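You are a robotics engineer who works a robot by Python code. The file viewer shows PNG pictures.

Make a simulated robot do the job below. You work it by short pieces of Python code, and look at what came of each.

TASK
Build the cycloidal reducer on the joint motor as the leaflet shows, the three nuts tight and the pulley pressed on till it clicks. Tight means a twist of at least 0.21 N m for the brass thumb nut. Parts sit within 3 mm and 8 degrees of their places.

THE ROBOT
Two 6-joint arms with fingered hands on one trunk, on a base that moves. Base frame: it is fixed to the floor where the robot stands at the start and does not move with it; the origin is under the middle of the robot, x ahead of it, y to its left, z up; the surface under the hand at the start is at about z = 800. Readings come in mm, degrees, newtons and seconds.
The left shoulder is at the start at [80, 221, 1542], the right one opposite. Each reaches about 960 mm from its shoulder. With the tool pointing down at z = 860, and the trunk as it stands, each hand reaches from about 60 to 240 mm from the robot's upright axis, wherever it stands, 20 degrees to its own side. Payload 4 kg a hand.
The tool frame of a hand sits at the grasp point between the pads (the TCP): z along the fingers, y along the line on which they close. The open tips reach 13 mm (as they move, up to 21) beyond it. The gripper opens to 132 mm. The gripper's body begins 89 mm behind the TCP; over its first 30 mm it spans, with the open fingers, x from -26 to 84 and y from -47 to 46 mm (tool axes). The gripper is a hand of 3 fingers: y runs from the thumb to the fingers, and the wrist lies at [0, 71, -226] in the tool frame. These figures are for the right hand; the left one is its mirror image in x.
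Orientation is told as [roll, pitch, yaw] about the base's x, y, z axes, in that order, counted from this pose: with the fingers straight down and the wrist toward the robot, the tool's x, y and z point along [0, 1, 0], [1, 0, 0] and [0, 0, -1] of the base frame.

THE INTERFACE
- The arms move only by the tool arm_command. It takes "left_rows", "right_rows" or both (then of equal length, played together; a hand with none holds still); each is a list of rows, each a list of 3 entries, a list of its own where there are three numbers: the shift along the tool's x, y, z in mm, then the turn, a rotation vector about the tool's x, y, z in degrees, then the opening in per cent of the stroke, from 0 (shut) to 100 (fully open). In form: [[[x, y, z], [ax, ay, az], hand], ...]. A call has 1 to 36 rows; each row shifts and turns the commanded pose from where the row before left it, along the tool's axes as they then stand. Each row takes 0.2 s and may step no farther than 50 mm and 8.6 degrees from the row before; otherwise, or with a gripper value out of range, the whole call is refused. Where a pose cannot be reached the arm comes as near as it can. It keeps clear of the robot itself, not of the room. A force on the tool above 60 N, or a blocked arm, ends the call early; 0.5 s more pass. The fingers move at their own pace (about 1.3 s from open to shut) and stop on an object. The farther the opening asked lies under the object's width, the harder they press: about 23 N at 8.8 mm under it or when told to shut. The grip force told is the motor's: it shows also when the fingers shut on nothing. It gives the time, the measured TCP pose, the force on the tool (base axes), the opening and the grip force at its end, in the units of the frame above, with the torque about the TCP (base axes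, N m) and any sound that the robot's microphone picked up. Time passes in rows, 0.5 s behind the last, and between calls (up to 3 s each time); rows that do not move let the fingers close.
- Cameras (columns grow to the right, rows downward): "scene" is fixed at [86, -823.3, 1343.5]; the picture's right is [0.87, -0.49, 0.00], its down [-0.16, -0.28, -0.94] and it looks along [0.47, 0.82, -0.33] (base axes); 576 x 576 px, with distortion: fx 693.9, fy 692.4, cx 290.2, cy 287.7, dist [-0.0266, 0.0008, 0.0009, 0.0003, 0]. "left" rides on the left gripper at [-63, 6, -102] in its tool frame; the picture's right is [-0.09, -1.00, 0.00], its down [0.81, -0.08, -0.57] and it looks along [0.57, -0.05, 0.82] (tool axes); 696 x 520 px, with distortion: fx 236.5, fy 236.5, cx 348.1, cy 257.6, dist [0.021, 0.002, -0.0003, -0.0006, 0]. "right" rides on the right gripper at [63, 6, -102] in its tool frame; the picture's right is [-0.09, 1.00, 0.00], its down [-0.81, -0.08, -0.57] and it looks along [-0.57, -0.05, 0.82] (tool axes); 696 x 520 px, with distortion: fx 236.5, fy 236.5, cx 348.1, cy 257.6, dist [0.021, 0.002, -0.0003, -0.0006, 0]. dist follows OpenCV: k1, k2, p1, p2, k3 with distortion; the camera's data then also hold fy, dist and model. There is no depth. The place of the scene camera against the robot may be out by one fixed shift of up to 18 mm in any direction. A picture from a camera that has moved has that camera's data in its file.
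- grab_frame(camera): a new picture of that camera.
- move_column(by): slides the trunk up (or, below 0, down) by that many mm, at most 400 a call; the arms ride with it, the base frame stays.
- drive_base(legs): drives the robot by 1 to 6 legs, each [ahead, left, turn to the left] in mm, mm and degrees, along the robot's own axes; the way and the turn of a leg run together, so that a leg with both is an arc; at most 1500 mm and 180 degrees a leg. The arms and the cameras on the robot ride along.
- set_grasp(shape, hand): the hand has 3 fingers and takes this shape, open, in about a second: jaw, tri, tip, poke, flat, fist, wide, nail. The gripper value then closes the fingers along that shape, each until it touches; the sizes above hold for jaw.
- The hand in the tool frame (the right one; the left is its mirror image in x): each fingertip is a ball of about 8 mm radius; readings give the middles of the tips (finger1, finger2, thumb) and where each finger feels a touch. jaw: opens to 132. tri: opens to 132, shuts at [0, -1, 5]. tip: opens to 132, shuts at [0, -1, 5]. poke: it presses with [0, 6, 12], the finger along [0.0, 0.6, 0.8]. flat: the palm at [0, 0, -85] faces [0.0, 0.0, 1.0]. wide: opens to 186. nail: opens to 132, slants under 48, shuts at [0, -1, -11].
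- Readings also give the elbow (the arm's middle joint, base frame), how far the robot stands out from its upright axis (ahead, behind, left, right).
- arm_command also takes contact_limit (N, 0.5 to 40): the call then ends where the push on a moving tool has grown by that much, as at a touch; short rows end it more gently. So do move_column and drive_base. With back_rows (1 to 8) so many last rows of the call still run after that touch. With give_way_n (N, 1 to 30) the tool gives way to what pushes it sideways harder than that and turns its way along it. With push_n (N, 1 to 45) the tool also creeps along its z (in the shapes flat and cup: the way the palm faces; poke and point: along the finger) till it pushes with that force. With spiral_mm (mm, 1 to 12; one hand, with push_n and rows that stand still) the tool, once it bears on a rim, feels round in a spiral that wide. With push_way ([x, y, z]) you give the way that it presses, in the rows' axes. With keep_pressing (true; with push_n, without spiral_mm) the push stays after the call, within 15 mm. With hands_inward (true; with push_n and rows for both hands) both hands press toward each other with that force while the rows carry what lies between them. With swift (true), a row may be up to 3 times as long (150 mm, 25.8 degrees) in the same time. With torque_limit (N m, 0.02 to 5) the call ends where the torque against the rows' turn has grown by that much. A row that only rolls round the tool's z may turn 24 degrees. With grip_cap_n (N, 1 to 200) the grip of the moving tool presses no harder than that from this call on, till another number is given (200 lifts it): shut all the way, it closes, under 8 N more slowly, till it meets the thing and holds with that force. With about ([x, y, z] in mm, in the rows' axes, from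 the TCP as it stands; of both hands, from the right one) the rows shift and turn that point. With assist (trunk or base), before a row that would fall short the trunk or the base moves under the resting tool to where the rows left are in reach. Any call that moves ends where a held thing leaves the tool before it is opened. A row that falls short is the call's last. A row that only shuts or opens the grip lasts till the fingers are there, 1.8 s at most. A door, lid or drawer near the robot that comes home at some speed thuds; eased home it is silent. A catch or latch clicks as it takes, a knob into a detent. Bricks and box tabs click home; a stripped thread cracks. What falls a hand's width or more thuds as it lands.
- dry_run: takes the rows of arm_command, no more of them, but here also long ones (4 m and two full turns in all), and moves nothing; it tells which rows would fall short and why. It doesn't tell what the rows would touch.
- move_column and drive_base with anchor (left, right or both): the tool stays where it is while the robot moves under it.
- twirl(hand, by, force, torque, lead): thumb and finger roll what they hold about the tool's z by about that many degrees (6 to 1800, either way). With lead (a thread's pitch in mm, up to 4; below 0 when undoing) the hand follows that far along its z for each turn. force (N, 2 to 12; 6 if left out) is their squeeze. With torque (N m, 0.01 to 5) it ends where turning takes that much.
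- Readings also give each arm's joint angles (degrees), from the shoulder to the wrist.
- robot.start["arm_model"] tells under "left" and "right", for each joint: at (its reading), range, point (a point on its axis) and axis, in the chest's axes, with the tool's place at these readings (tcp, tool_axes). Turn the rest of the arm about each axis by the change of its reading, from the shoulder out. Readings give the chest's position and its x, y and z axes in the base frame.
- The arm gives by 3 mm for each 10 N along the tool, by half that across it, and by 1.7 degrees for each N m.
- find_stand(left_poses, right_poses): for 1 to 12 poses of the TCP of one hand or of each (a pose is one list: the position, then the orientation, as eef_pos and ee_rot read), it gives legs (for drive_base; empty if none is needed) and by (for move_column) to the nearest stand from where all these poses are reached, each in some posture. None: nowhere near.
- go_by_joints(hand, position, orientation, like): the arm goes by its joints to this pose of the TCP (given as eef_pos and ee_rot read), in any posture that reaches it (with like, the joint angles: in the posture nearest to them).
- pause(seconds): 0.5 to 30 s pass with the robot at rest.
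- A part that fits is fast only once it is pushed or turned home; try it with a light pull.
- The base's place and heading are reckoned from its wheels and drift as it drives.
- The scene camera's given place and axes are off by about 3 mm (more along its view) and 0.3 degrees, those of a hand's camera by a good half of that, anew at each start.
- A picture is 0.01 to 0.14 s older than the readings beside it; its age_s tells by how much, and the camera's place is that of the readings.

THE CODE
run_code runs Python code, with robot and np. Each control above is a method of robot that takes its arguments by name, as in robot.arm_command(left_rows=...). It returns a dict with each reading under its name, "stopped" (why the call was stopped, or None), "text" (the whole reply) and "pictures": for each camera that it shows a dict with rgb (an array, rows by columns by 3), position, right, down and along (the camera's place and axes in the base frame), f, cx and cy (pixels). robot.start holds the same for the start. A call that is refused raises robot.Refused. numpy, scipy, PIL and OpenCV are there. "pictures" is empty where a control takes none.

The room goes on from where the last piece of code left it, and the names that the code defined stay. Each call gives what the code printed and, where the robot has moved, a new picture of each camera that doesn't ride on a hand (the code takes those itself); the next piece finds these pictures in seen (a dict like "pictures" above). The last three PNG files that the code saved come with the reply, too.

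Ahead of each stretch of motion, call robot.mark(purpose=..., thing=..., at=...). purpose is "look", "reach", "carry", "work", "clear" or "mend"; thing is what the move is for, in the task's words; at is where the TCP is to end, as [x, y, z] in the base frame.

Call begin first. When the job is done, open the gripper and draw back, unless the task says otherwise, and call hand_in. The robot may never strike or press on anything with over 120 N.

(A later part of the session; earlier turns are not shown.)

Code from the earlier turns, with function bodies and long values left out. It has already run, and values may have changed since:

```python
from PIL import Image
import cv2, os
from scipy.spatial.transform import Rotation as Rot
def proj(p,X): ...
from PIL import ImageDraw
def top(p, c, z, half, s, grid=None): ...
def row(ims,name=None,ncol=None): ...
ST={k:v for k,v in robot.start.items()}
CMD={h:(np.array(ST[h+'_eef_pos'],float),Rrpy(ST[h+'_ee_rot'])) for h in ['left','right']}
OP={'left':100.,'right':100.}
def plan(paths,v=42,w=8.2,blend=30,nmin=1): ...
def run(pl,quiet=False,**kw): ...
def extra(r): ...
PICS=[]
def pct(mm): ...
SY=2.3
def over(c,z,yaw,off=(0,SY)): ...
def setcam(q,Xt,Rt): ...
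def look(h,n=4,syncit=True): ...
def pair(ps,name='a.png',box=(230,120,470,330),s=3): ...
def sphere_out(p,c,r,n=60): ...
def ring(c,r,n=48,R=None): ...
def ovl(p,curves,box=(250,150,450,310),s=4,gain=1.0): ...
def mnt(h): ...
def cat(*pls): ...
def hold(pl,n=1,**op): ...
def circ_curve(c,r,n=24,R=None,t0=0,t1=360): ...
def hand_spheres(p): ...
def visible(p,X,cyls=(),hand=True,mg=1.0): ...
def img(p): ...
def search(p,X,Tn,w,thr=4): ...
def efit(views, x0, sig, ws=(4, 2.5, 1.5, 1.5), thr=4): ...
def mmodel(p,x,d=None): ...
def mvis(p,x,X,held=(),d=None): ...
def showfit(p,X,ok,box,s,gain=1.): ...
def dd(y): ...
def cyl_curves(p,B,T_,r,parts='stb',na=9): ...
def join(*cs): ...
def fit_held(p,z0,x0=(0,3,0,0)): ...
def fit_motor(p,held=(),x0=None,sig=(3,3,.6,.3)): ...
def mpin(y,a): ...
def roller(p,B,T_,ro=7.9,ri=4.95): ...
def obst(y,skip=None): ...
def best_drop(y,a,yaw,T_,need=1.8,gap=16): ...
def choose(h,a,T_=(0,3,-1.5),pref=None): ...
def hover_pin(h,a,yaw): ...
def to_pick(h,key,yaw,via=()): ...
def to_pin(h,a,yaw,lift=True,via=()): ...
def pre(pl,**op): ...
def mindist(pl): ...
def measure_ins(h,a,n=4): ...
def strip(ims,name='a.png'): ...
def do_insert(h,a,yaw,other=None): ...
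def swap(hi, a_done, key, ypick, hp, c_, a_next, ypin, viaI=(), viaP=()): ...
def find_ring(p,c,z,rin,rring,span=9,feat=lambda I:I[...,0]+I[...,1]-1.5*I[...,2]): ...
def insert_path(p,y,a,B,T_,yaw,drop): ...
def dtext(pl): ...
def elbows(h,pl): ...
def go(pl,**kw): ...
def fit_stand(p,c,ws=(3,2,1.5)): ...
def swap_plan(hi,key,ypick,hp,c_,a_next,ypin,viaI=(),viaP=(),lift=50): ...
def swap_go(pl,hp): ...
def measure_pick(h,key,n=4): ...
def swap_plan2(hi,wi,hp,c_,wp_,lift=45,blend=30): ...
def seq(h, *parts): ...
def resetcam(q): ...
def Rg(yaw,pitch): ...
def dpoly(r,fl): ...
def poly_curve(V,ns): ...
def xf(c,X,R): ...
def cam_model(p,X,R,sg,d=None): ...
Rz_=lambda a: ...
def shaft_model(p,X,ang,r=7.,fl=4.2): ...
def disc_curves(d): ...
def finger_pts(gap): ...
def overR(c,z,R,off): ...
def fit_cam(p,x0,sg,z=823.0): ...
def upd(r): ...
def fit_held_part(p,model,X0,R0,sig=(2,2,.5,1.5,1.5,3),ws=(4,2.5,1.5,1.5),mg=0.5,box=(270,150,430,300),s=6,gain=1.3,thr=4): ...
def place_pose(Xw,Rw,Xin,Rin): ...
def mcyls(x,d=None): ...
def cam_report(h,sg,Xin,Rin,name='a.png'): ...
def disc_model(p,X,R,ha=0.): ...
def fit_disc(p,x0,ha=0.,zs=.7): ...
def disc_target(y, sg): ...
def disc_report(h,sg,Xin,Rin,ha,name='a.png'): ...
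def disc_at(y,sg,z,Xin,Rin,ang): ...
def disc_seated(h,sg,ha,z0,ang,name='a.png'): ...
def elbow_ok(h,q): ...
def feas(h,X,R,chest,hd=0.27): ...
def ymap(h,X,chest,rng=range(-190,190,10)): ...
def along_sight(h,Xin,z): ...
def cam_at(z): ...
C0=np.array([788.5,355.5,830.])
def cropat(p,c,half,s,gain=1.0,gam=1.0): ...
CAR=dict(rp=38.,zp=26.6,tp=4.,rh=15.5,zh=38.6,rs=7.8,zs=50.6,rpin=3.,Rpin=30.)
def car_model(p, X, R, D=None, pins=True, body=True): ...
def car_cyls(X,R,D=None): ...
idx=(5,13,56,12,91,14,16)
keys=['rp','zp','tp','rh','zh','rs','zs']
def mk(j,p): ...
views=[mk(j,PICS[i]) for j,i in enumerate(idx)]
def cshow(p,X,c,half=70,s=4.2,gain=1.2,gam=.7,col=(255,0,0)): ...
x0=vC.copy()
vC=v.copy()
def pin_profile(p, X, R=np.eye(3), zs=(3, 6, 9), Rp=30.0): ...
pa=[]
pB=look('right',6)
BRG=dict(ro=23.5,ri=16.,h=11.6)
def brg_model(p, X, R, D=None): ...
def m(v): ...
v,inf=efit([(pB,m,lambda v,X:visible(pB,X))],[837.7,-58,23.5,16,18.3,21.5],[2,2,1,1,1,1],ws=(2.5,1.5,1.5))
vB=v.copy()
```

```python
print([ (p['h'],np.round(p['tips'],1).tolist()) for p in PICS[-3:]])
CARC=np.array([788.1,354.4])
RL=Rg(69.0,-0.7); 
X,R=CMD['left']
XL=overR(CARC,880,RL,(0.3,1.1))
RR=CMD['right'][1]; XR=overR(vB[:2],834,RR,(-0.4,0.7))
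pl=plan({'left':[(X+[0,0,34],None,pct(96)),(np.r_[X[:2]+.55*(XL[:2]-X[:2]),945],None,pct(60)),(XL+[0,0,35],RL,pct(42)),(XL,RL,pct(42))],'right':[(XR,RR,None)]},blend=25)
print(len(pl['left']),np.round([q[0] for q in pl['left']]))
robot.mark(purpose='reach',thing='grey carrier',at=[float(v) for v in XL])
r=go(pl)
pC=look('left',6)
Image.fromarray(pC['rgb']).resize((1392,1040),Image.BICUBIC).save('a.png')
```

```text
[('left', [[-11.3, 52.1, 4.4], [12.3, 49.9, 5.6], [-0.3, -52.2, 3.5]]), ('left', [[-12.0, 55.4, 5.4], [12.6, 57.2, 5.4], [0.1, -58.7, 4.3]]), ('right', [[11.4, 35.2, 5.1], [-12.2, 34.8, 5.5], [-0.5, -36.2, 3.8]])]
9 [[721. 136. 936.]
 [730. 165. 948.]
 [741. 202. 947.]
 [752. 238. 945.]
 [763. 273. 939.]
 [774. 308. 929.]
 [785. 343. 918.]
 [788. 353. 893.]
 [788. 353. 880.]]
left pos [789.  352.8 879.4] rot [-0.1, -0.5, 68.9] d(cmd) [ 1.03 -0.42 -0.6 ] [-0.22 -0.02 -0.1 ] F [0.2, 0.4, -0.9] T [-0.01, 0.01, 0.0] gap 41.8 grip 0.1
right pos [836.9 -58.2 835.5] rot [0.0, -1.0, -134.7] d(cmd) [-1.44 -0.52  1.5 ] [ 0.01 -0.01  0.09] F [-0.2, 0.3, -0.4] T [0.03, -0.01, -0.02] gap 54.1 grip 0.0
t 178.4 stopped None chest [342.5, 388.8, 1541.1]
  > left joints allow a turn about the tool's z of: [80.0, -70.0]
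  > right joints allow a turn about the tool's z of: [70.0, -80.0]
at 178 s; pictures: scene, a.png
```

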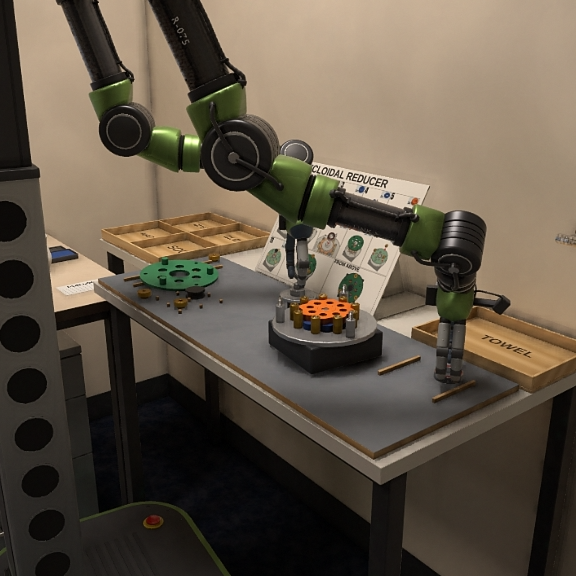

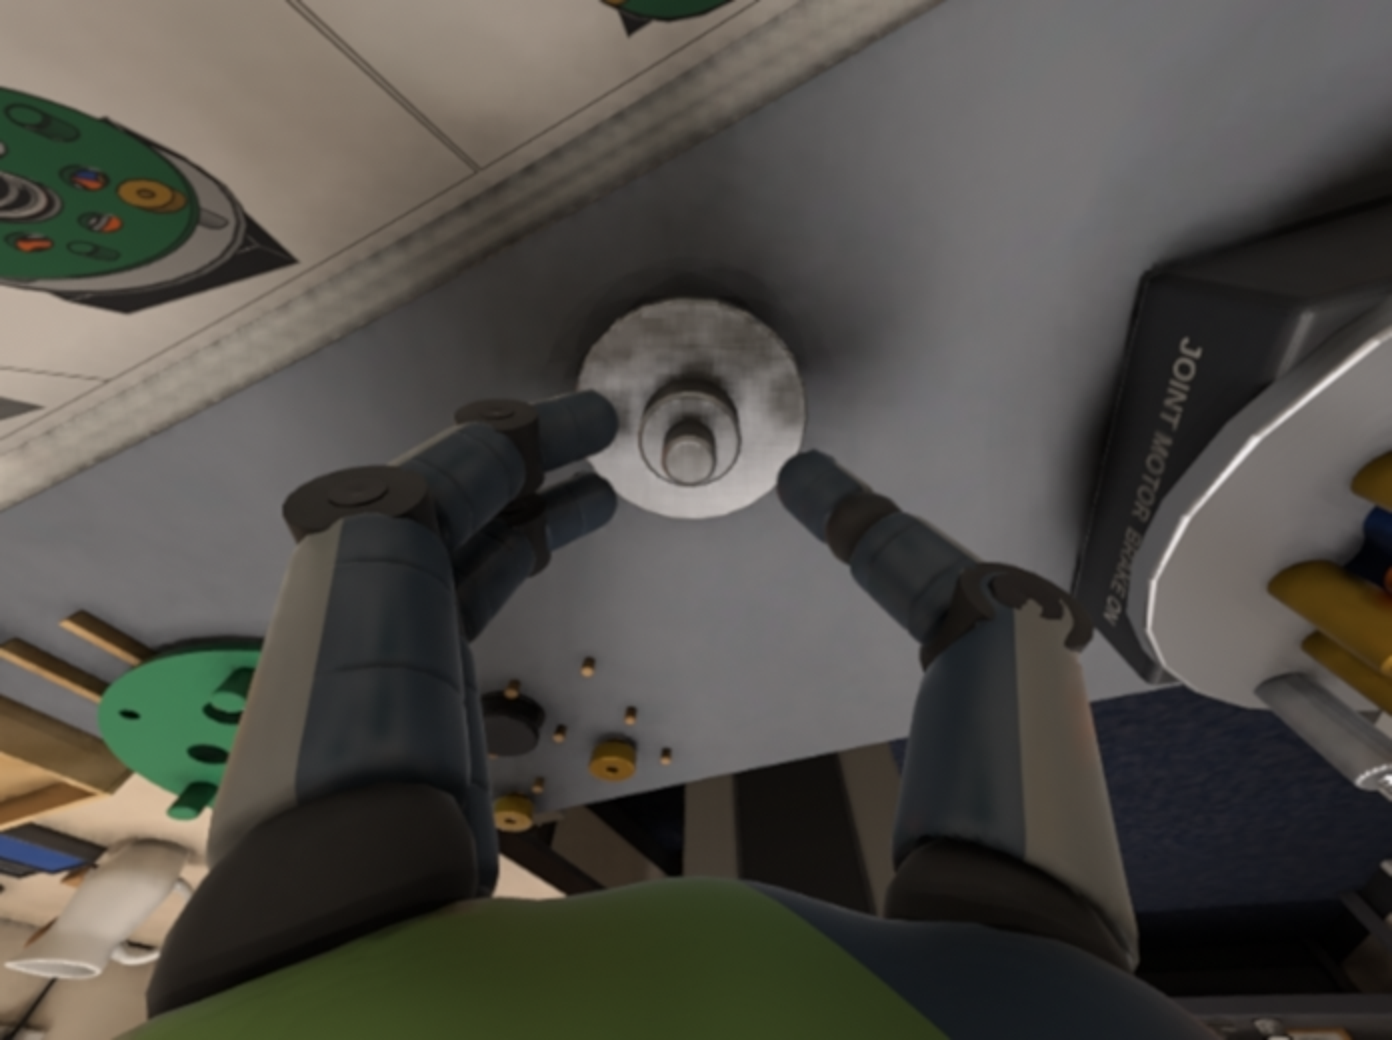

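```python
def car_top_model(p,X,R):
    z=R[:,2]; D=CAR
    return join(cyl_curves(p,X+z*(D['zp']-D['tp']),X+z*D['zp'],D['rp'],'t',40),cyl_curves(p,X+z*D['zp'],X+z*D['zh'],D['rh'],'b',14),
      cyl_curves(p,X+z*D['zp'],X+z*(D['zh']-1.0),D['rh'],'t',20),cyl_curves(p,X+z*D['zh'],X+z*(D['zs']-.7),D['rs'],'t',12))
def m(v): return car_top_model(pC,np.array(v[:3]),np.eye(3))
v,inf=efit([(pC,m,lambda v,X:visible(pC,X,car_cyls(np.array(v[:3]),np.eye(3))))],[*CARC,811.4],[3,3,1],ws=(4,2.5,1.5,1.5))
print(v,inf['n'],inf['med']); vC1=v.copy()
a=cshow(pC,m(v)[0][inf['D'][0][0]],v+[0,0,30],70,6,1,1)
b=top(pC,v[:2],v[2]+CAR['zp'],42,10)
strip([a,b])
pB2=look('right',6)
BRG.update(ro=vB[2],ri=vB[3],s1=vB[4],s2=vB[5])
# bearing height from both views
def mb(p,j): return (p,lambda v:brg_model(p,np.array([v[0],v[1],v[2]]),np.eye(3),dict(ro=v[3],ri=v[4],s1=v[5],s2=v[6])),lambda v,X:visible(p,X))
for p in (pB,pB2):
    v,inf=efit([mb(p,0)],[*vB[:2],823,*vB[2:]],[2,2,.01,1,1,1,1],ws=(2.5,1.5,1.5)); print(v,inf['n'],inf['med'],p['X'])
vB2=v.copy()
```

```text
[787.4  355.99 811.02] 68 0.25
[837.51 -57.95 823.    23.13  16.69  18.04  21.79] 138 0.12 [837.62 -57.85 847.81]
[836.96 -57.7  823.    22.7   17.45  17.48  22.68] 138 0.25 [836.97 -58.21 835.4 ]
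at 178 s; pictures: a.png
```

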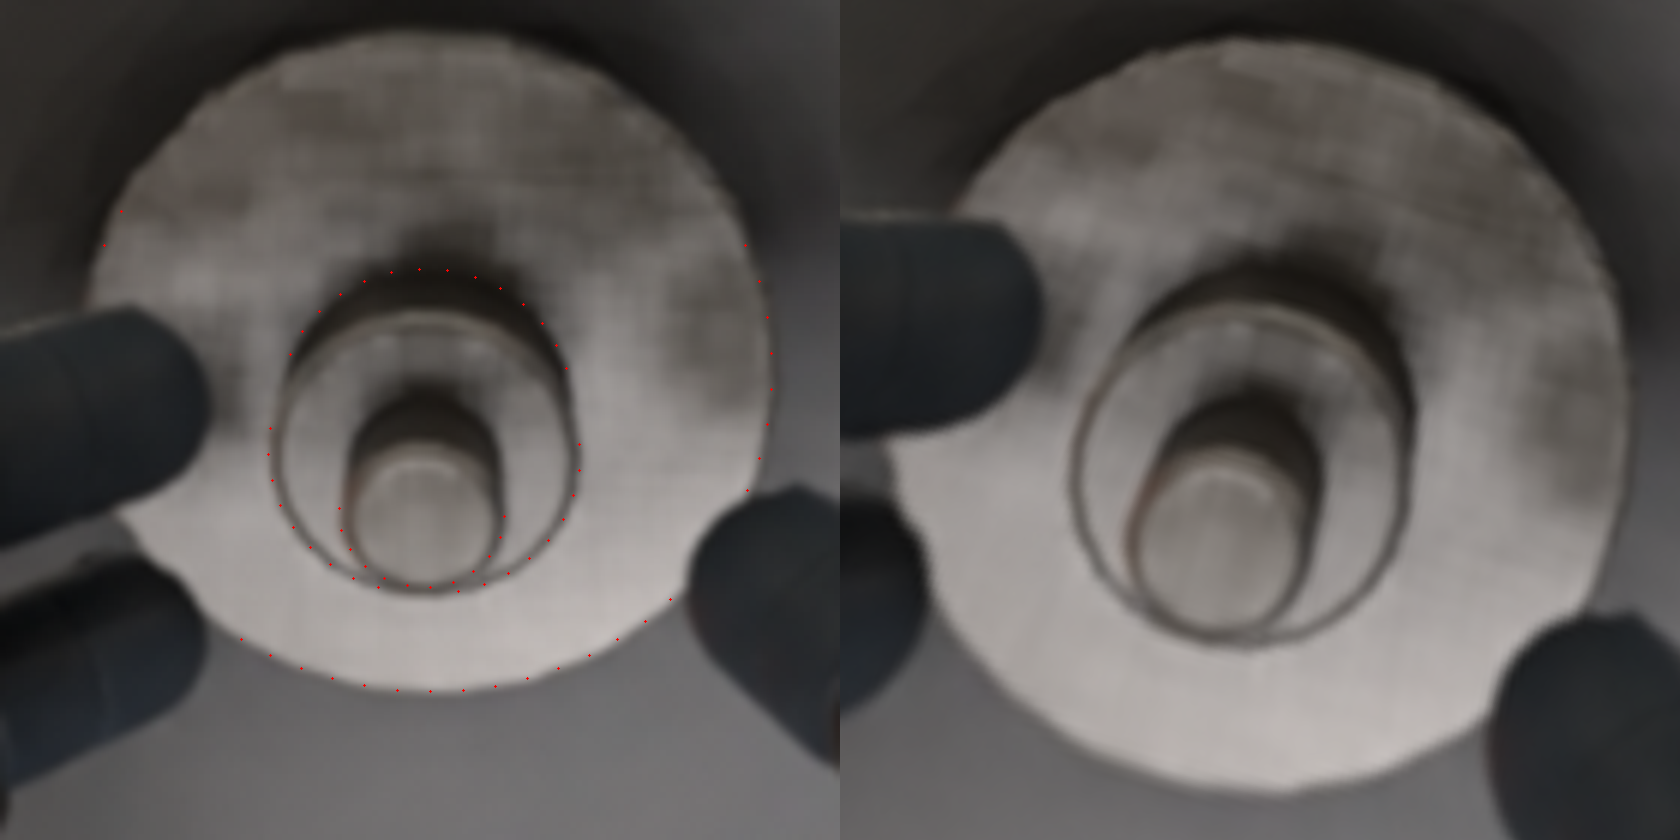

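```python
def car_top_model(p,X,R):
    z=R[:,2]; D=CAR
    return join(circ_curve(X+z*(D['zp']-.3),D['rp'],72,R),cyl_curves(p,X+z*D['zp'],X+z*(D['zh']-1.0),D['rh'],'t',20),cyl_curves(p,X+z*D['zh'],X+z*(D['zs']-.7),D['rs'],'t',12))
def rim_prof(p,c,R,r,n=360,w=2.):
    X,T=circ_curve(c,r,n,R); ok=visible(p,X,mg=1.5); q,nn,wt=search(p,X,T,w,3)
    rad=(X-c)/r; s=((proj(p,X+.1*rad)-proj(p,X))*nn).sum(1)/.1
    dr=((q-proj(p,X))*nn).sum(1)/s
    return np.arange(n)*360/n,np.where(ok&(wt>0),dr,np.nan)
def m(v): return car_top_model(pC,np.array(v[:3]),np.eye(3))
v,inf=efit([(pC,m,lambda v,X:visible(pC,X))],vC1,[3,3,1],ws=(2.5,1.5,1.5)); print(v,inf['n'],inf['med']); vC1=v.copy()
an,dr=rim_prof(pC,v+[0,0,CAR['zp']-.3],np.eye(3),CAR['rp'])
from scipy.ndimage import gaussian_filter1d
def hp(dr,s=8):
    ok=np.isfinite(dr); a=np.where(ok,dr,0); lo=gaussian_filter1d(a,s,mode='wrap')/np.maximum(gaussian_filter1d(ok*1.,s,mode='wrap'),1e-6); return np.where(ok,np.clip(dr-lo,-.4,.4),np.nan)
for N in range(16,49,2):
    z=np.nanmean(hp(dr)*np.exp(1j*N*np.radians(an))); print(N,round(2*abs(z),3),round(np.degrees(np.angle(z))/N,2),end=' | ')
def plot(series,name='a.png',W=1500,H=400,yl=(-1,1),xl=(0,360)):
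    im=Image.new('RGB',(W,H),'white'); d=ImageDraw.Draw(im)
    for (x,y),col in zip(series,['red','blue','green','black','orange']):
        for a,b in zip(x,y):
            if np.isfinite(b): u=(a-xl[0])/(xl[1]-xl[0])*W; w=H-(b-yl[0])/(yl[1]-yl[0])*H; d.ellipse((u-2,w-2,u+2,w+2),fill=col)
    im.save(name); return im
plot([(an,dr)])
```

```text
[788.46 355.63 812.68] 87 0.32
16 0.021 -6.49 | 18 0.051 -3.47 | 20 0.016 5.11 | 22 0.045 4.34 | 24 0.085 3.71 | 26 0.031 3.17 | 28 0.014 1.9 | 30 0.032 5.04 | 32 0.01 5.43 | 34 0.021 -0.54 | 36 0.006 -4.43 | 38 0.022 3.35 | 40 0.006 1.88 | 42 0.015 0.44 | 44 0.011 3.93 | 46 0.019 1.6 | 48 0.033 -3.5 |
at 178 s; pictures: a.png
```

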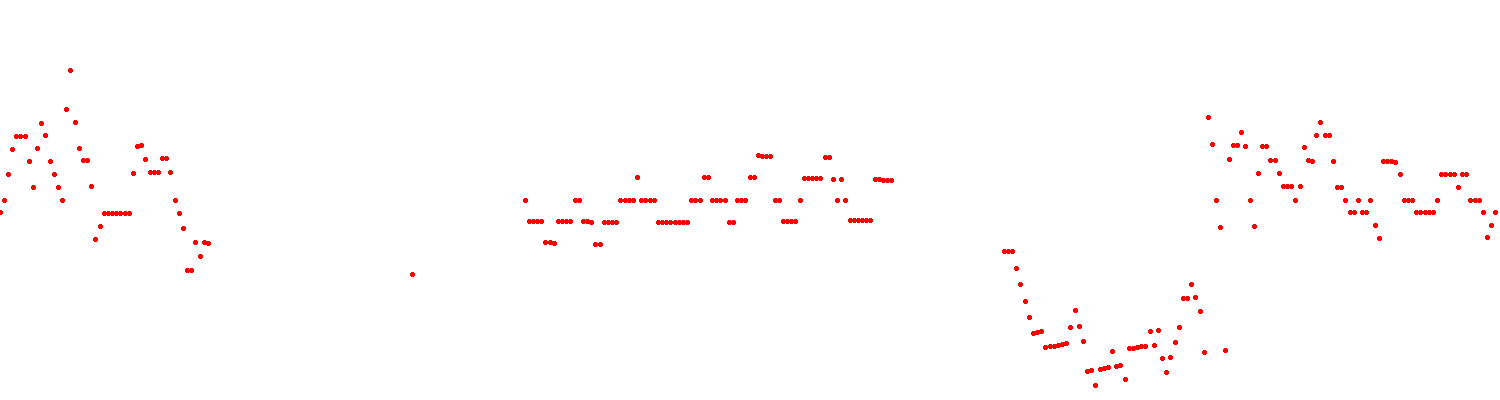

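```python
XL=overR([787.8,355.9],857.3,RL,(0.3,1.1)); XR=overR([837.1,-57.8],829.3,RR,(-0.4,0.7))
robot.mark(purpose='reach',thing='grey carrier and bearing',at=[float(v) for v in XL])
pl=plan({'left':[(XL+[0,0,10],RL,pct(38)),(XL,RL,pct(38))],'right':[(XR,RR,None)]},v=12,blend=5)
print(len(pl['left']))
r=go(pl,contact_limit=4)
pC2=look('left',6); pB3=look('right',6)
def fit_car(p,X0,sig=(2,2,.5)):
    def m(v): return car_top_model(p,np.array(v[:3]),np.eye(3))
    v,inf=efit([(p,m,lambda v,X:visible(p,X))],X0,sig,ws=(3,2,1.5,1.5))
    an,dr=rim_prof(p,v+[0,0,CAR['zp']-.3],np.eye(3),CAR['rp']); z=np.nanmean(hp(dr)*np.exp(24j*np.radians(an)))
    print('carrier',v,inf['n'],inf['med'],'facet',round(2*abs(z),3),round(np.degrees(np.angle(z))/24,2),'in tool',p['R'].T@(v+[0,0,CAR['zh']]-p['X']))
    return v,cshow(p,m(v)[0][inf['D'][0][0]],v+[0,0,30],90,5,1,1)
vC2,a=fit_car(pC2,[787.8,355.9,811.4])
def m(v): return brg_model(pB3,np.array(v),np.eye(3))
v,inf=efit([(pB3,m,lambda v,X:visible(pB3,X))],[837.1,-57.8,823],[2,2,2],ws=(2.5,1.5,1.5)); print('bearing',v,inf['n'],inf['med'],'in tool',pB3['R'].T@(v-pB3['X'])); vB3=v
strip([a,cshow(pB3,m(v)[0][inf['D'][0][0]],v,90,5,1,1)])
```

```text
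2
left pos [787.8 355.1 856.7] rot [0.1, -0.6, 68.7] d(cmd) [ 0.13  0.38 -0.6 ] [-0.06  0.13 -0.3 ] F [0.5, -1.4, -0.4] T [-0.01, 0.0, -0.01] gap 38.0 grip 0.0
right pos [837.3 -56.4 829.7] rot [0.0, -1.0, -134.7] d(cmd) [-0.63  1.13  0.4 ] [ 0.01 -0.01  0.09] F [-0.2, -0.1, -0.7] T [0.02, 0.01, -0.01] gap 54.1 grip 0.0
t 179.8 stopped None chest [342.6, 388.7, 1541.1]
  > left joints allow a turn about the tool's z of: [280.0, -70.0]
  > right joints allow a turn about the tool's z of: [60.0, -70.0]
carrier [788.85 356.39 812.42] 81 0.24 facet 0.105 3.33 in tool [0.   1.66 4.54]
bearing [837.2  -58.14 823.5 ] 116 0.49 in tool [0.24 0.88 5.89]
at 180 s; pictures: scene, a.png
```

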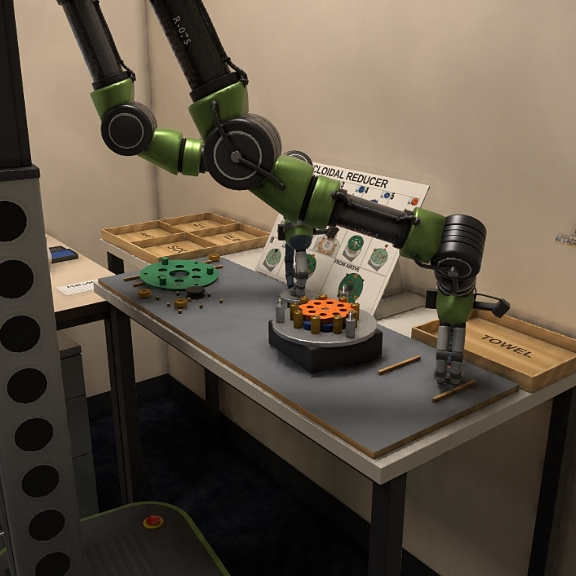

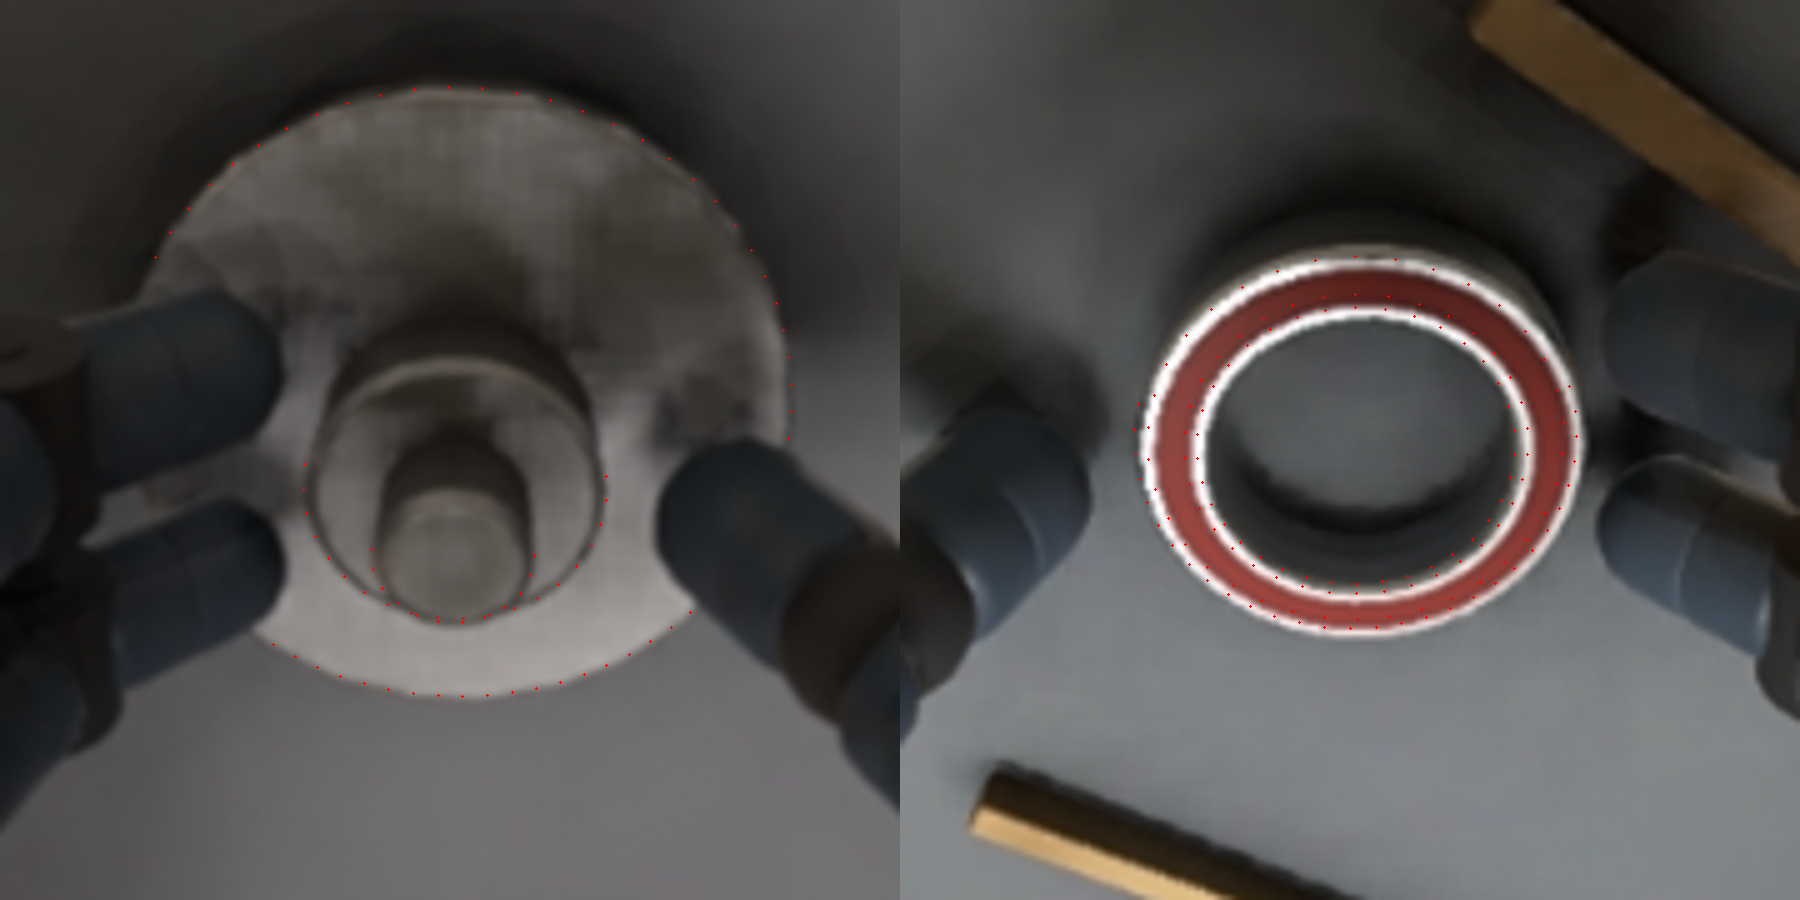

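```python
def red_img(p):
    q=dict(p); a=img(p); red=(a[...,0]-.5*(a[...,1]+a[...,2])); q['f32']=np.dstack([red]*3).astype(np.float32)*2; return q
def fit_brg(p,X0,R0=np.eye(3),sig=(3,3,3),free=False):
    q=red_img(p)
    def m(v):
        R=R0 if not free else Rot.from_rotvec(np.radians([v[3],v[4],0])).as_matrix()@R0
        return join(circ_curve(v[:3],BRG['s1'],48,R),circ_curve(v[:3],BRG['s2'],48,R))
    v,inf=efit([(q,m,lambda v,X:visible(p,X,mg=.3))],list(X0)+([0,0] if free else []),list(sig)+([2,2] if free else []),ws=(4,3,2,1.5))
    print('bearing',v,inf['n'],inf['med'],'in tool',p['R'].T@(v[:3]-p['X']))
    return v,cshow(p,m(v)[0][inf['D'][0][0]],v[:3],90,5,1,1,col=(0,255,0))
for p in (pB,pB2,pB3): v,a=fit_brg(p,[837.3,-57.5,823])
a.save('a.png'); vB3=v
```

```text
bearing [837.51 -57.95 823.01] 96 0.12 in tool [-0.01 -0.29 24.8 ]
bearing [836.5  -58.03 824.02] 96 0.12 in tool [-0.46  0.01 11.39]
bearing [836.13 -57.92 824.06] 96 0.12 in tool [-0.68  1.48  5.34]
at 180 s; pictures: a.png
```

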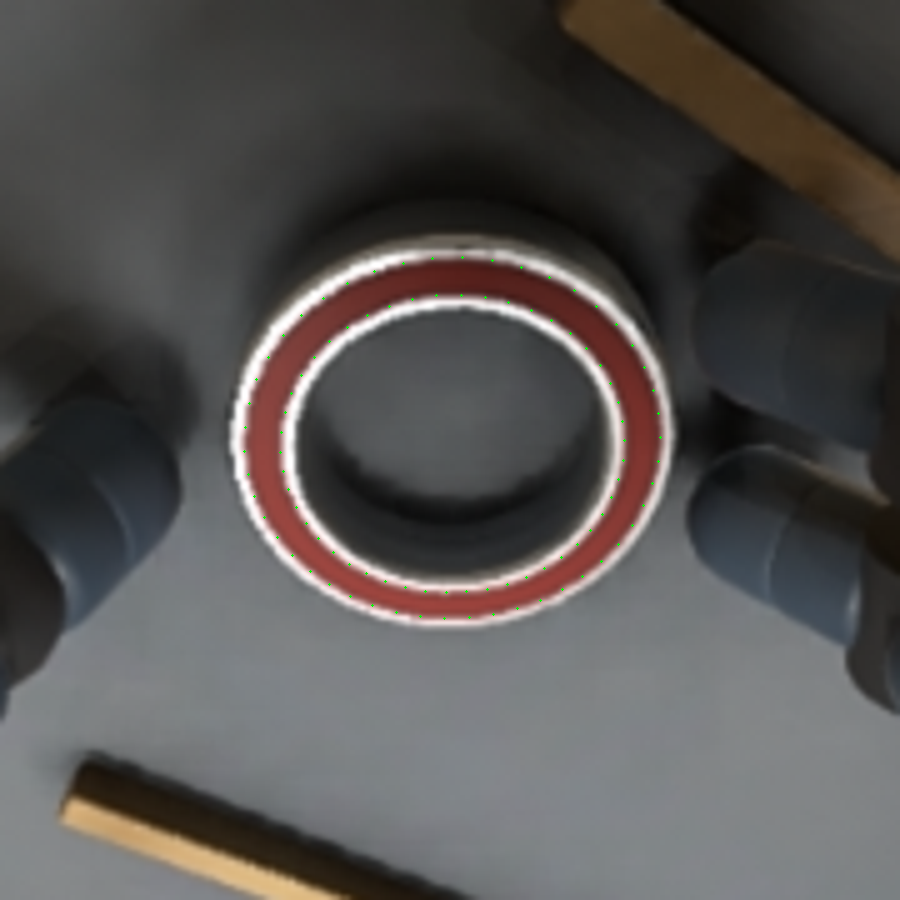

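```python
def red_img(p):
    q=dict(p); a=img(p); red=(a[...,0]-.5*(a[...,1]+a[...,2])); q['f32']=np.dstack([red]*3).astype(np.float32)*2; q.pop('g',None); return q
robot.mark(purpose='reach',thing='grey carrier and bearing',at=[float(v) for v in CMD['left'][0]-[0,0,1.5]])
r=run({h:[(*CMD[h],OP[h]),(*CMD[h],OP[h]),(*CMD[h],0.)] for h in ('left','right')},push_n=2,grip_cap_n=12); extra(r)
pC3=look('left',6); pB4=look('right',6)
vC3,a=fit_car(pC3,vC2); vB4,b=fit_brg(pB4,vB3); strip([a,b])
print(ST['left_fingertips'],ST['right_fingertips'])
print([ (k,ST[k]) for k in ST if 'touch' in k])
```

```text
left pos [787.  354.4 854. ] rot [0.1, -0.6, 68.7] d(cmd) [0. 0. 0.] [0. 0. 0.] F [-1.0, -1.1, 1.9] T [-0.03, 0.01, -0.01] gap 24.8 grip 12.3
right pos [838.  -57.7 826.7] rot [0.1, -1.0, -134.7] d(cmd) [0. 0. 0.] [0. 0. 0.] F [1.5, -0.4, 1.3] T [-0.03, 0.01, 0.03] gap 41.0 grip 12.7
t 182.6 stopped None chest [342.1, 388.8, 1541.0]
  > left joints allow a turn about the tool's z of: [280.0, -70.0]
  > right joints allow a turn about the tool's z of: [60.0, -60.0]
carrier [788.36 355.63 811.76] 72 0.28 facet 0.105 3.18 in tool [-0.6   1.21  2.02]
bearing [836.76 -57.7  823.33] 95 0.12 in tool [-0.88  0.83  3.21]
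[[-12.6, 19.9, 5.0], [11.6, 19.2, 4.7], [-0.4, -21.1, 3.2]] [[11.9, 27.8, 4.7], [-12.0, 29.3, 5.1], [0.1, -27.6, 4.1]]
[('the right tool went since the first touch', [1.2, -0.9, 0.0]), ('left_touch', [[-8.7, 13.9, 4.8], [8.2, 15.2, 5.2], [-1.1, -15.5, 4.0]]), ('right_touch', [[8.7, 23.4, 4.6], [-9.2, 23.5, 5.0], [0.3, -22.1, 3.7]])]
at 183 s; pictures: scene, a.png
```

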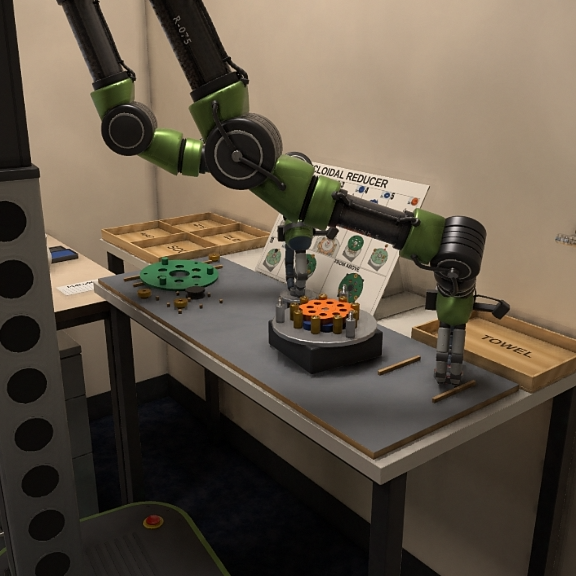

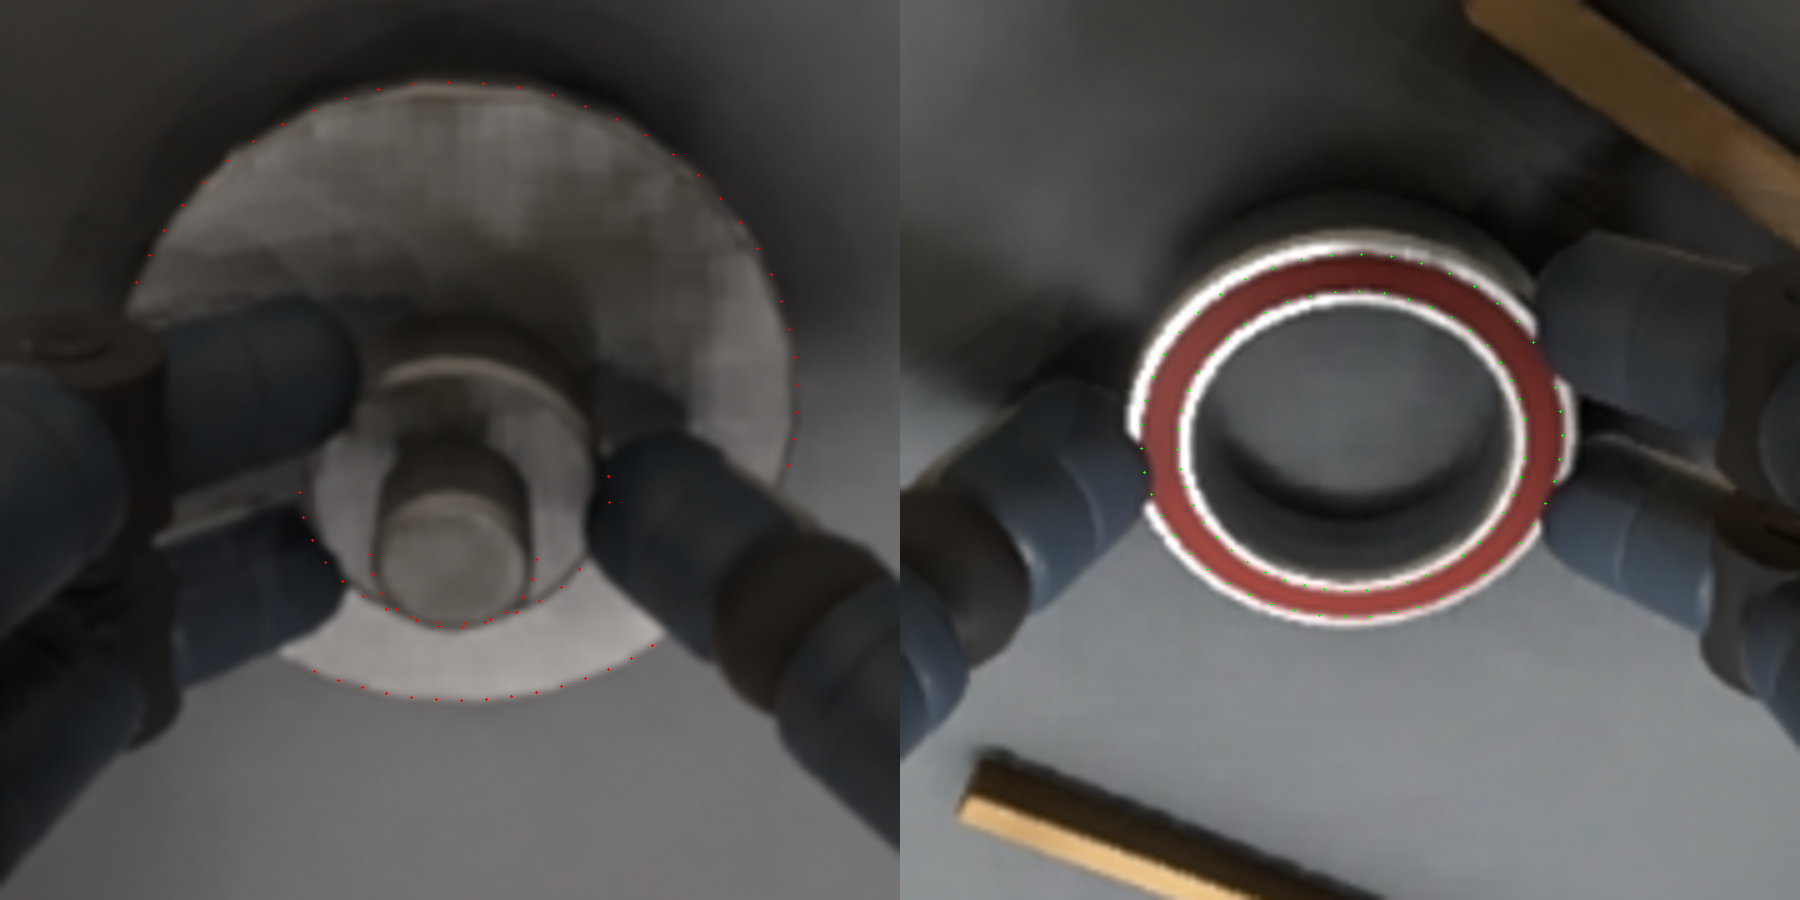

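```python
cX=pC3['R'].T@(np.array([788.2,355.7,811.5])-pC3['X']); cR=pC3['R'].T@Rz_(3.35)
bX=pB4['R'].T@(vB4-pB4['X']); bR=pB4['R'].T@np.eye(3)
print(cX,bX)
XL,RL=place_pose([714.1,135.0,898.5],Rz_(-0.25),cX,cR)
X,R=CMD['left']; Xr,Rr=CMD['right']
pl=plan({'left':[(X+[0,0,40],None,None),(np.r_[X[:2]+.3*(XL[:2]-X[:2]),968],None,None),(np.r_[XL[:2],968],RL,None),(XL,RL,None)],
         'right':[(Xr+[0,0,50],None,None),([837,-14,950],None,None)]},v=36,blend=20)
print(np.round([q[0] for q in pl['left']]))
robot.mark(purpose='carry',thing='grey carrier',at=[float(v) for v in XL])
r=go(pl)
pC4=look('left',6); pB5=look('right',8)
strip([Image.fromarray(p['rgb']).crop((140,40,560,440)).resize((924,880),Image.BICUBIC) for p in (pC4,pB5)])
```

```text
[-0.46  0.83 42.7 ] [-0.88  0.83  3.21]
[[787. 355. 873.]
 [784. 346. 904.]
 [777. 324. 928.]
 [770. 302. 953.]
 [761. 275. 968.]
 [750. 243. 968.]
 [739. 212. 968.]
 [729. 180. 968.]
 [718. 148. 968.]
 [713. 134. 953.]
 [713. 134. 941.]]
left pos [714.5 134.4 939.4] rot [0.1, -0.9, 65.4] d(cmd) [ 1.31  0.35 -1.79] [ 0.33 -0.1   0.29] F [0.7, 0.4, -0.8] T [0.01, 0.0, 0.01] gap 24.3 grip 12.3
right pos [838.4 -12.5 948.9] rot [0.0, -1.0, -134.7] d(cmd) [ 1.4  1.5 -1.1] [ 0.09  0.09 -0.  ] F [-0.9, -0.5, -0.4] T [0.01, 0.03, -0.03] gap 41.0 grip 11.7
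t 185.4 stopped None chest [342.1, 388.4, 1541.5]
  > left joints allow a turn about the tool's z of: [80.0, -50.0]
  > right joints allow a turn about the tool's z of: [60.0, -50.0]
at 185 s; pictures: scene, a.png
```

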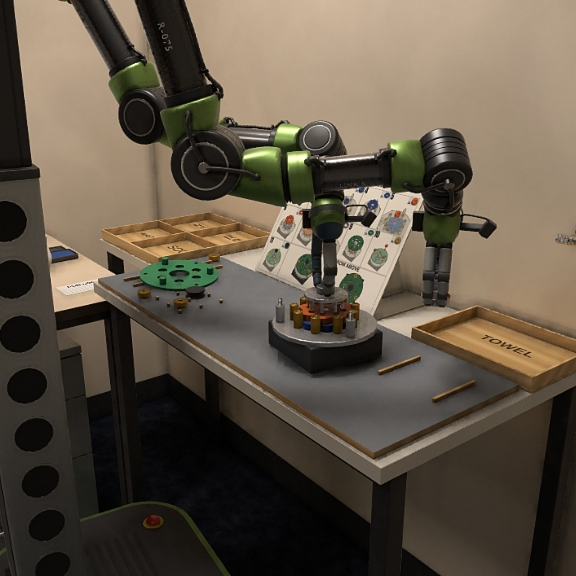

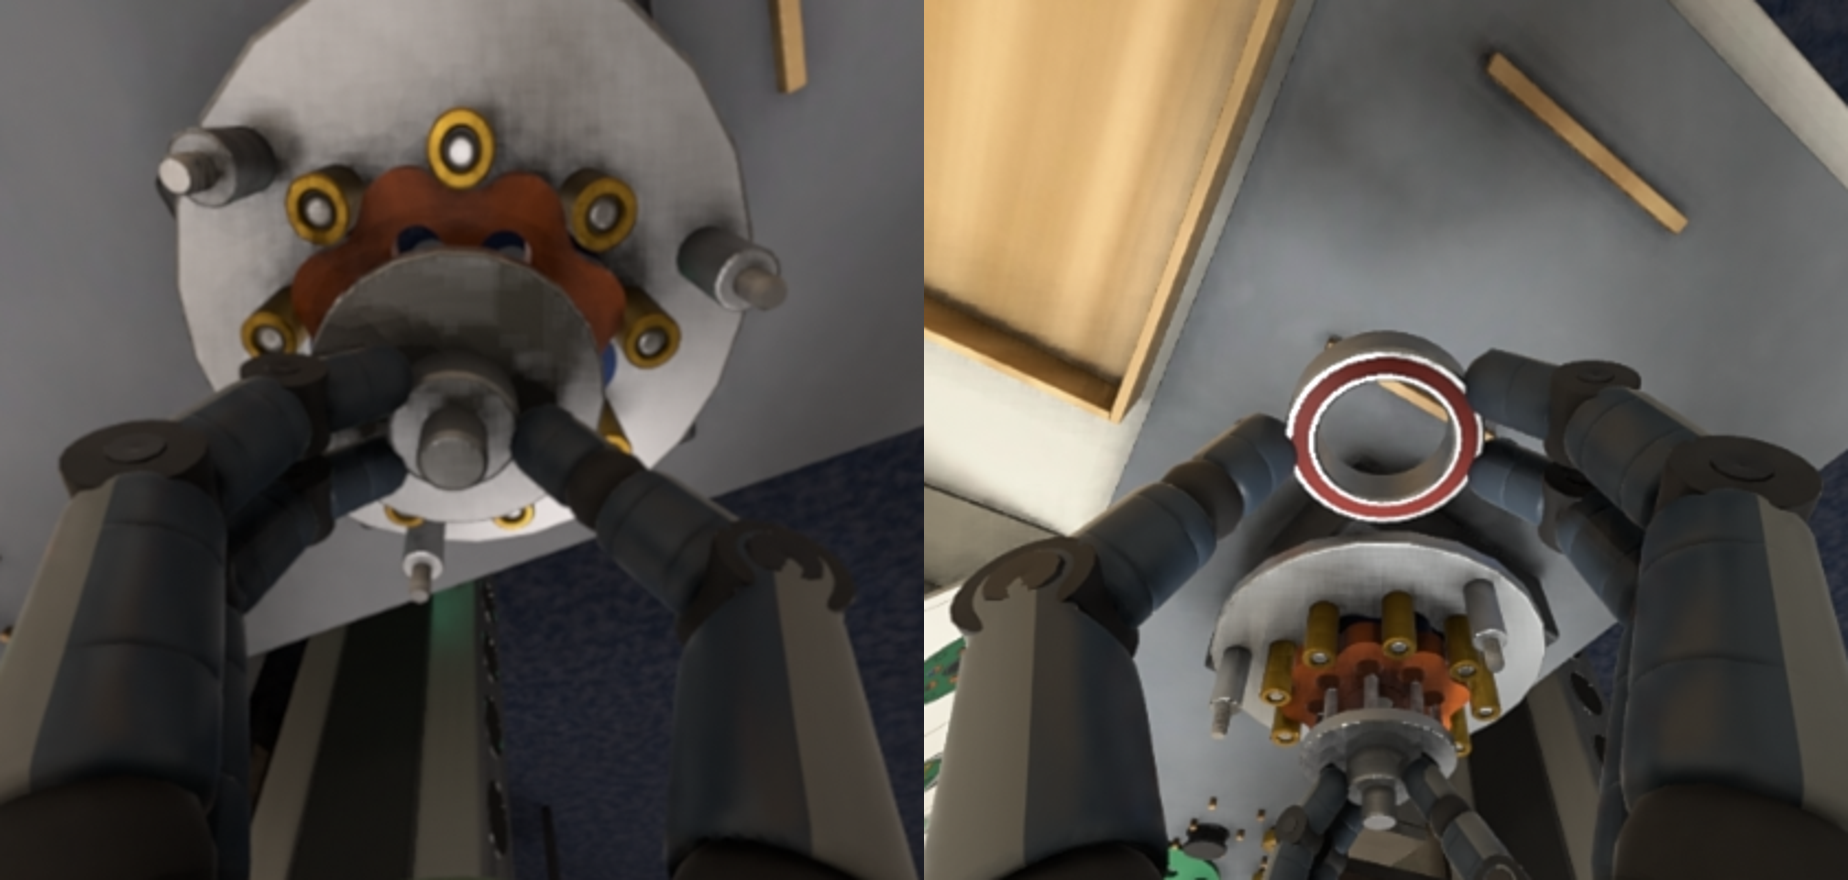

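```python
def car_report(name='a.png',pL=None,pR=None):
    global cX,cR
    pL=pL or look('left',6); pR=pR or look('right',8)
    Xw=pL['X']+pL['R']@cX; Rw=pL['R']@cR
    yL,iL=fit_motor(pL,[(Xw[0],Xw[1],Xw[2]+21,Xw[2]+28,37)],sig=(3,3,.8,.3))
    yR,iR=fit_motor(pR,[(Xw[0],Xw[1],Xw[2]+21,Xw[2]+28,37),(Xw[0],Xw[1],Xw[2]+28,Xw[2]+120,30)],sig=(3,3,.8,.3))
    dR=yR[:3]-yL[:3]
    def pose(v): return Xw+v[:3],Rot.from_rotvec(np.radians([v[4],v[5],0])).as_matrix()@Rw@Rz_(v[3])
    def mL(v): return car_top_model(pL,*pose(v))
    def mR(v):
        X,R=pose(v); X=X+dR; z=R[:,2]
        return join(car_model(pR,X,Rz_(yR[3]-yL[3])@R,body=False),cyl_curves(pR,X+z*(CAR['zp']-CAR['tp']),X+z*CAR['zp'],CAR['rp'],'b',24))
    def vR(v,Q):
        X,R=pose(v); X=X+dR
        return visible(pR,Q,car_cyls(X,R)+[c[:5] for c in mcyls(yR)])&(Q[:,2]>892.7+yR[2])
    v,inf=efit([(pL,mL,lambda v,Q:visible(pL,Q,mg=2)),(pR,mR,vR)],np.zeros(6),[1.5,1.5,.6,1.5,1,1],ws=(2.5,2,1.5,1.5),thr=3)
    X,R=pose(v); e=Rot.from_matrix(R).as_euler('xyz',degrees=True)
    an,dr=rim_prof(pL,X+R[:,2]*(CAR['zp']-.3),Rz_(-e[2])@R,CAR['rp']); z=np.nanmean(hp(dr)*np.exp(24j*np.radians(an)))
    print('change',v,'sd',inf['sd'],inf['n'],inf['med']); print('foot',X,'z rel',X[2]-yL[2],'offset',X[:2]-yL[:2],'rpy',e,'angle to motor',e[2]-yL[3],'facet',round(2*abs(z),3),round(np.degrees(np.angle(z))/24,2))
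    a=cshow(pL,[(mL(v)[0][inf['D'][0][0]],(0,255,0)),(mmodel(pL,yL)[0][iL['D'][0][0]],(255,0,0))],X+[0,0,10],150,3,1.1,.9)
    b=cshow(pR,[(mR(v)[0][inf['D'][1][0]],(0,255,0)),(mmodel(pR,yR)[0][iR['D'][0][0]],(255,0,0))],X+[0,0,0],75,6,1.1,.9)
    strip([a,b],name); return pL,X,R,yL
pC4,cXw,cRw,yM=car_report(pL=pC4,pR=pB5)
```

```text
left motor [714.51 135.45  -0.34   0.63] n 306 0.26 [0.02 0.03 0.11 0.02]
right motor [714.75 135.14   0.17   0.69] n 306 0.24 [0.1  0.13 0.14 0.06]
change [ 0.2  -0.27 -0.03  0.25 -0.44  0.64] sd [0.12 0.13 0.13 0.27 0.21 0.19] 150 0.26
foot [716.34 135.41 897.09] z rel 897.4281123140703 offset [ 1.84 -0.04] rpy [-0.11  0.51  0.34] angle to motor -0.2901008457248831 facet 0.062 2.44
at 185 s; pictures: a.png
```

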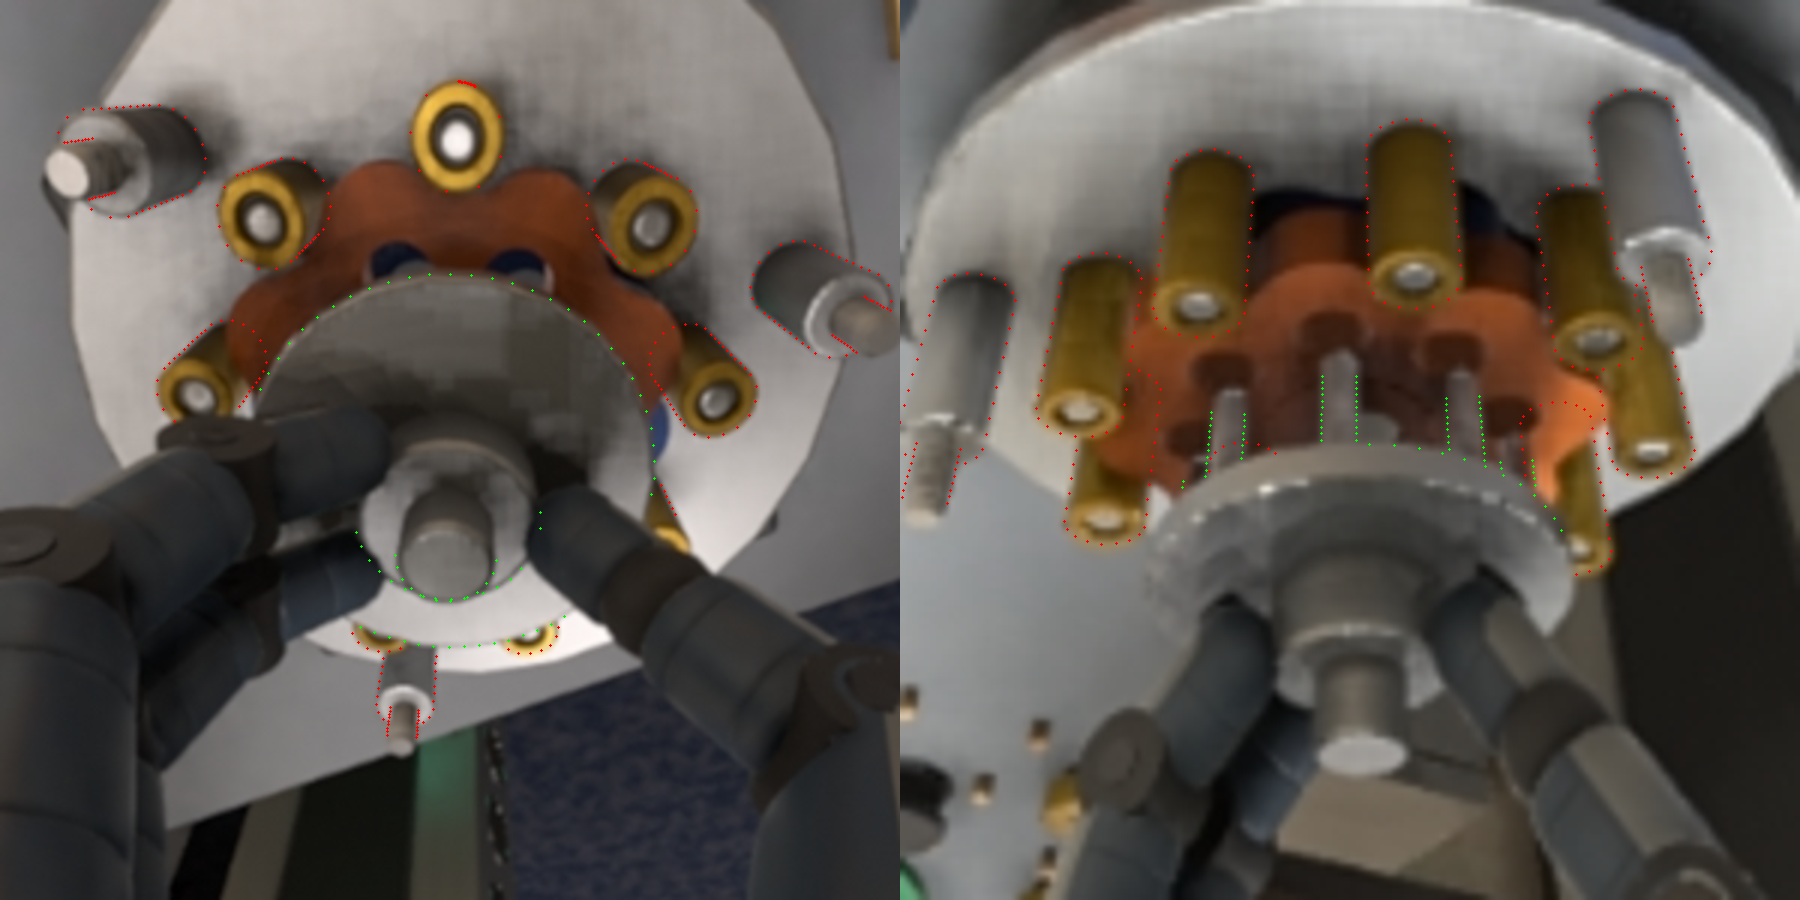

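```python
cX=pC4['R'].T@(cXw-pC4['X']); cR=pC4['R'].T@cRw
def cpose(dx,z,ang=-0.2,dy=-0.1): return place_pose([yM[0]+dx,yM[1]+dy,z+yM[2]],Rz_(ang),cX,cR)
ps=[(*cpose(dx,z),0.) for dx,z in [(1.5,895),(1.3,893),(1.1,891.5),(0.9,890),(0.5,887.5),(0.1,885),(0,883.5),(0,882.3),(0,881.2),(0,880.1),(0,879),(0,877.5),(0,876),(0,874.5),(0,873.2),(0,872),(0,871),(0,870),(0,869),(0,868)]]
robot.mark(purpose='carry',thing='grey carrier',at=[float(v) for v in cpose(0,871)[0]])
r=go({'left':ps},contact_limit=4)
pC5,cXw,cRw,yM=car_report()
```

```text
left pos [711.9 131.3 927.4] rot [0.2, -0.9, 65.0] d(cmd) [0. 0. 0.] [0. 0. 0.] F [0.4, 0.6, 0.8] T [0.02, 0.0, -0.01] gap 12.5 grip 7.2
t 187.5 stopped stopped in row 9 (right hand): the held thing left the tool; the commanded pose is now the measured one chest [341.8, 388.4, 1541.4]
  > left joints allow a turn about the tool's z of: [70.0, -50.0]
  > heard: thud
  > stopped in row 9 (right hand): the held thing left the tool; the commanded pose is now the measured one
left motor [713.83 134.2   -0.78   0.6 ] n 317 0.35 [0.02 0.03 0.09 0.02]
right motor [714.89 135.04   0.08   0.72] n 283 0.22 [0.11 0.14 0.15 0.06]
change [ 0.88 -0.75  1.71  1.9  -0.86 -0.59] sd [0.16 0.2  0.18 0.52 0.34 0.25] 87 0.24
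foot [714.52 132.01 886.45] z rel 887.2314580985388 offset [ 0.69 -2.19] rpy [-1.02 -0.02  1.72] angle to motor 1.1228680139384895 facet 0.106 7.29
at 188 s; pictures: scene, a.png
```

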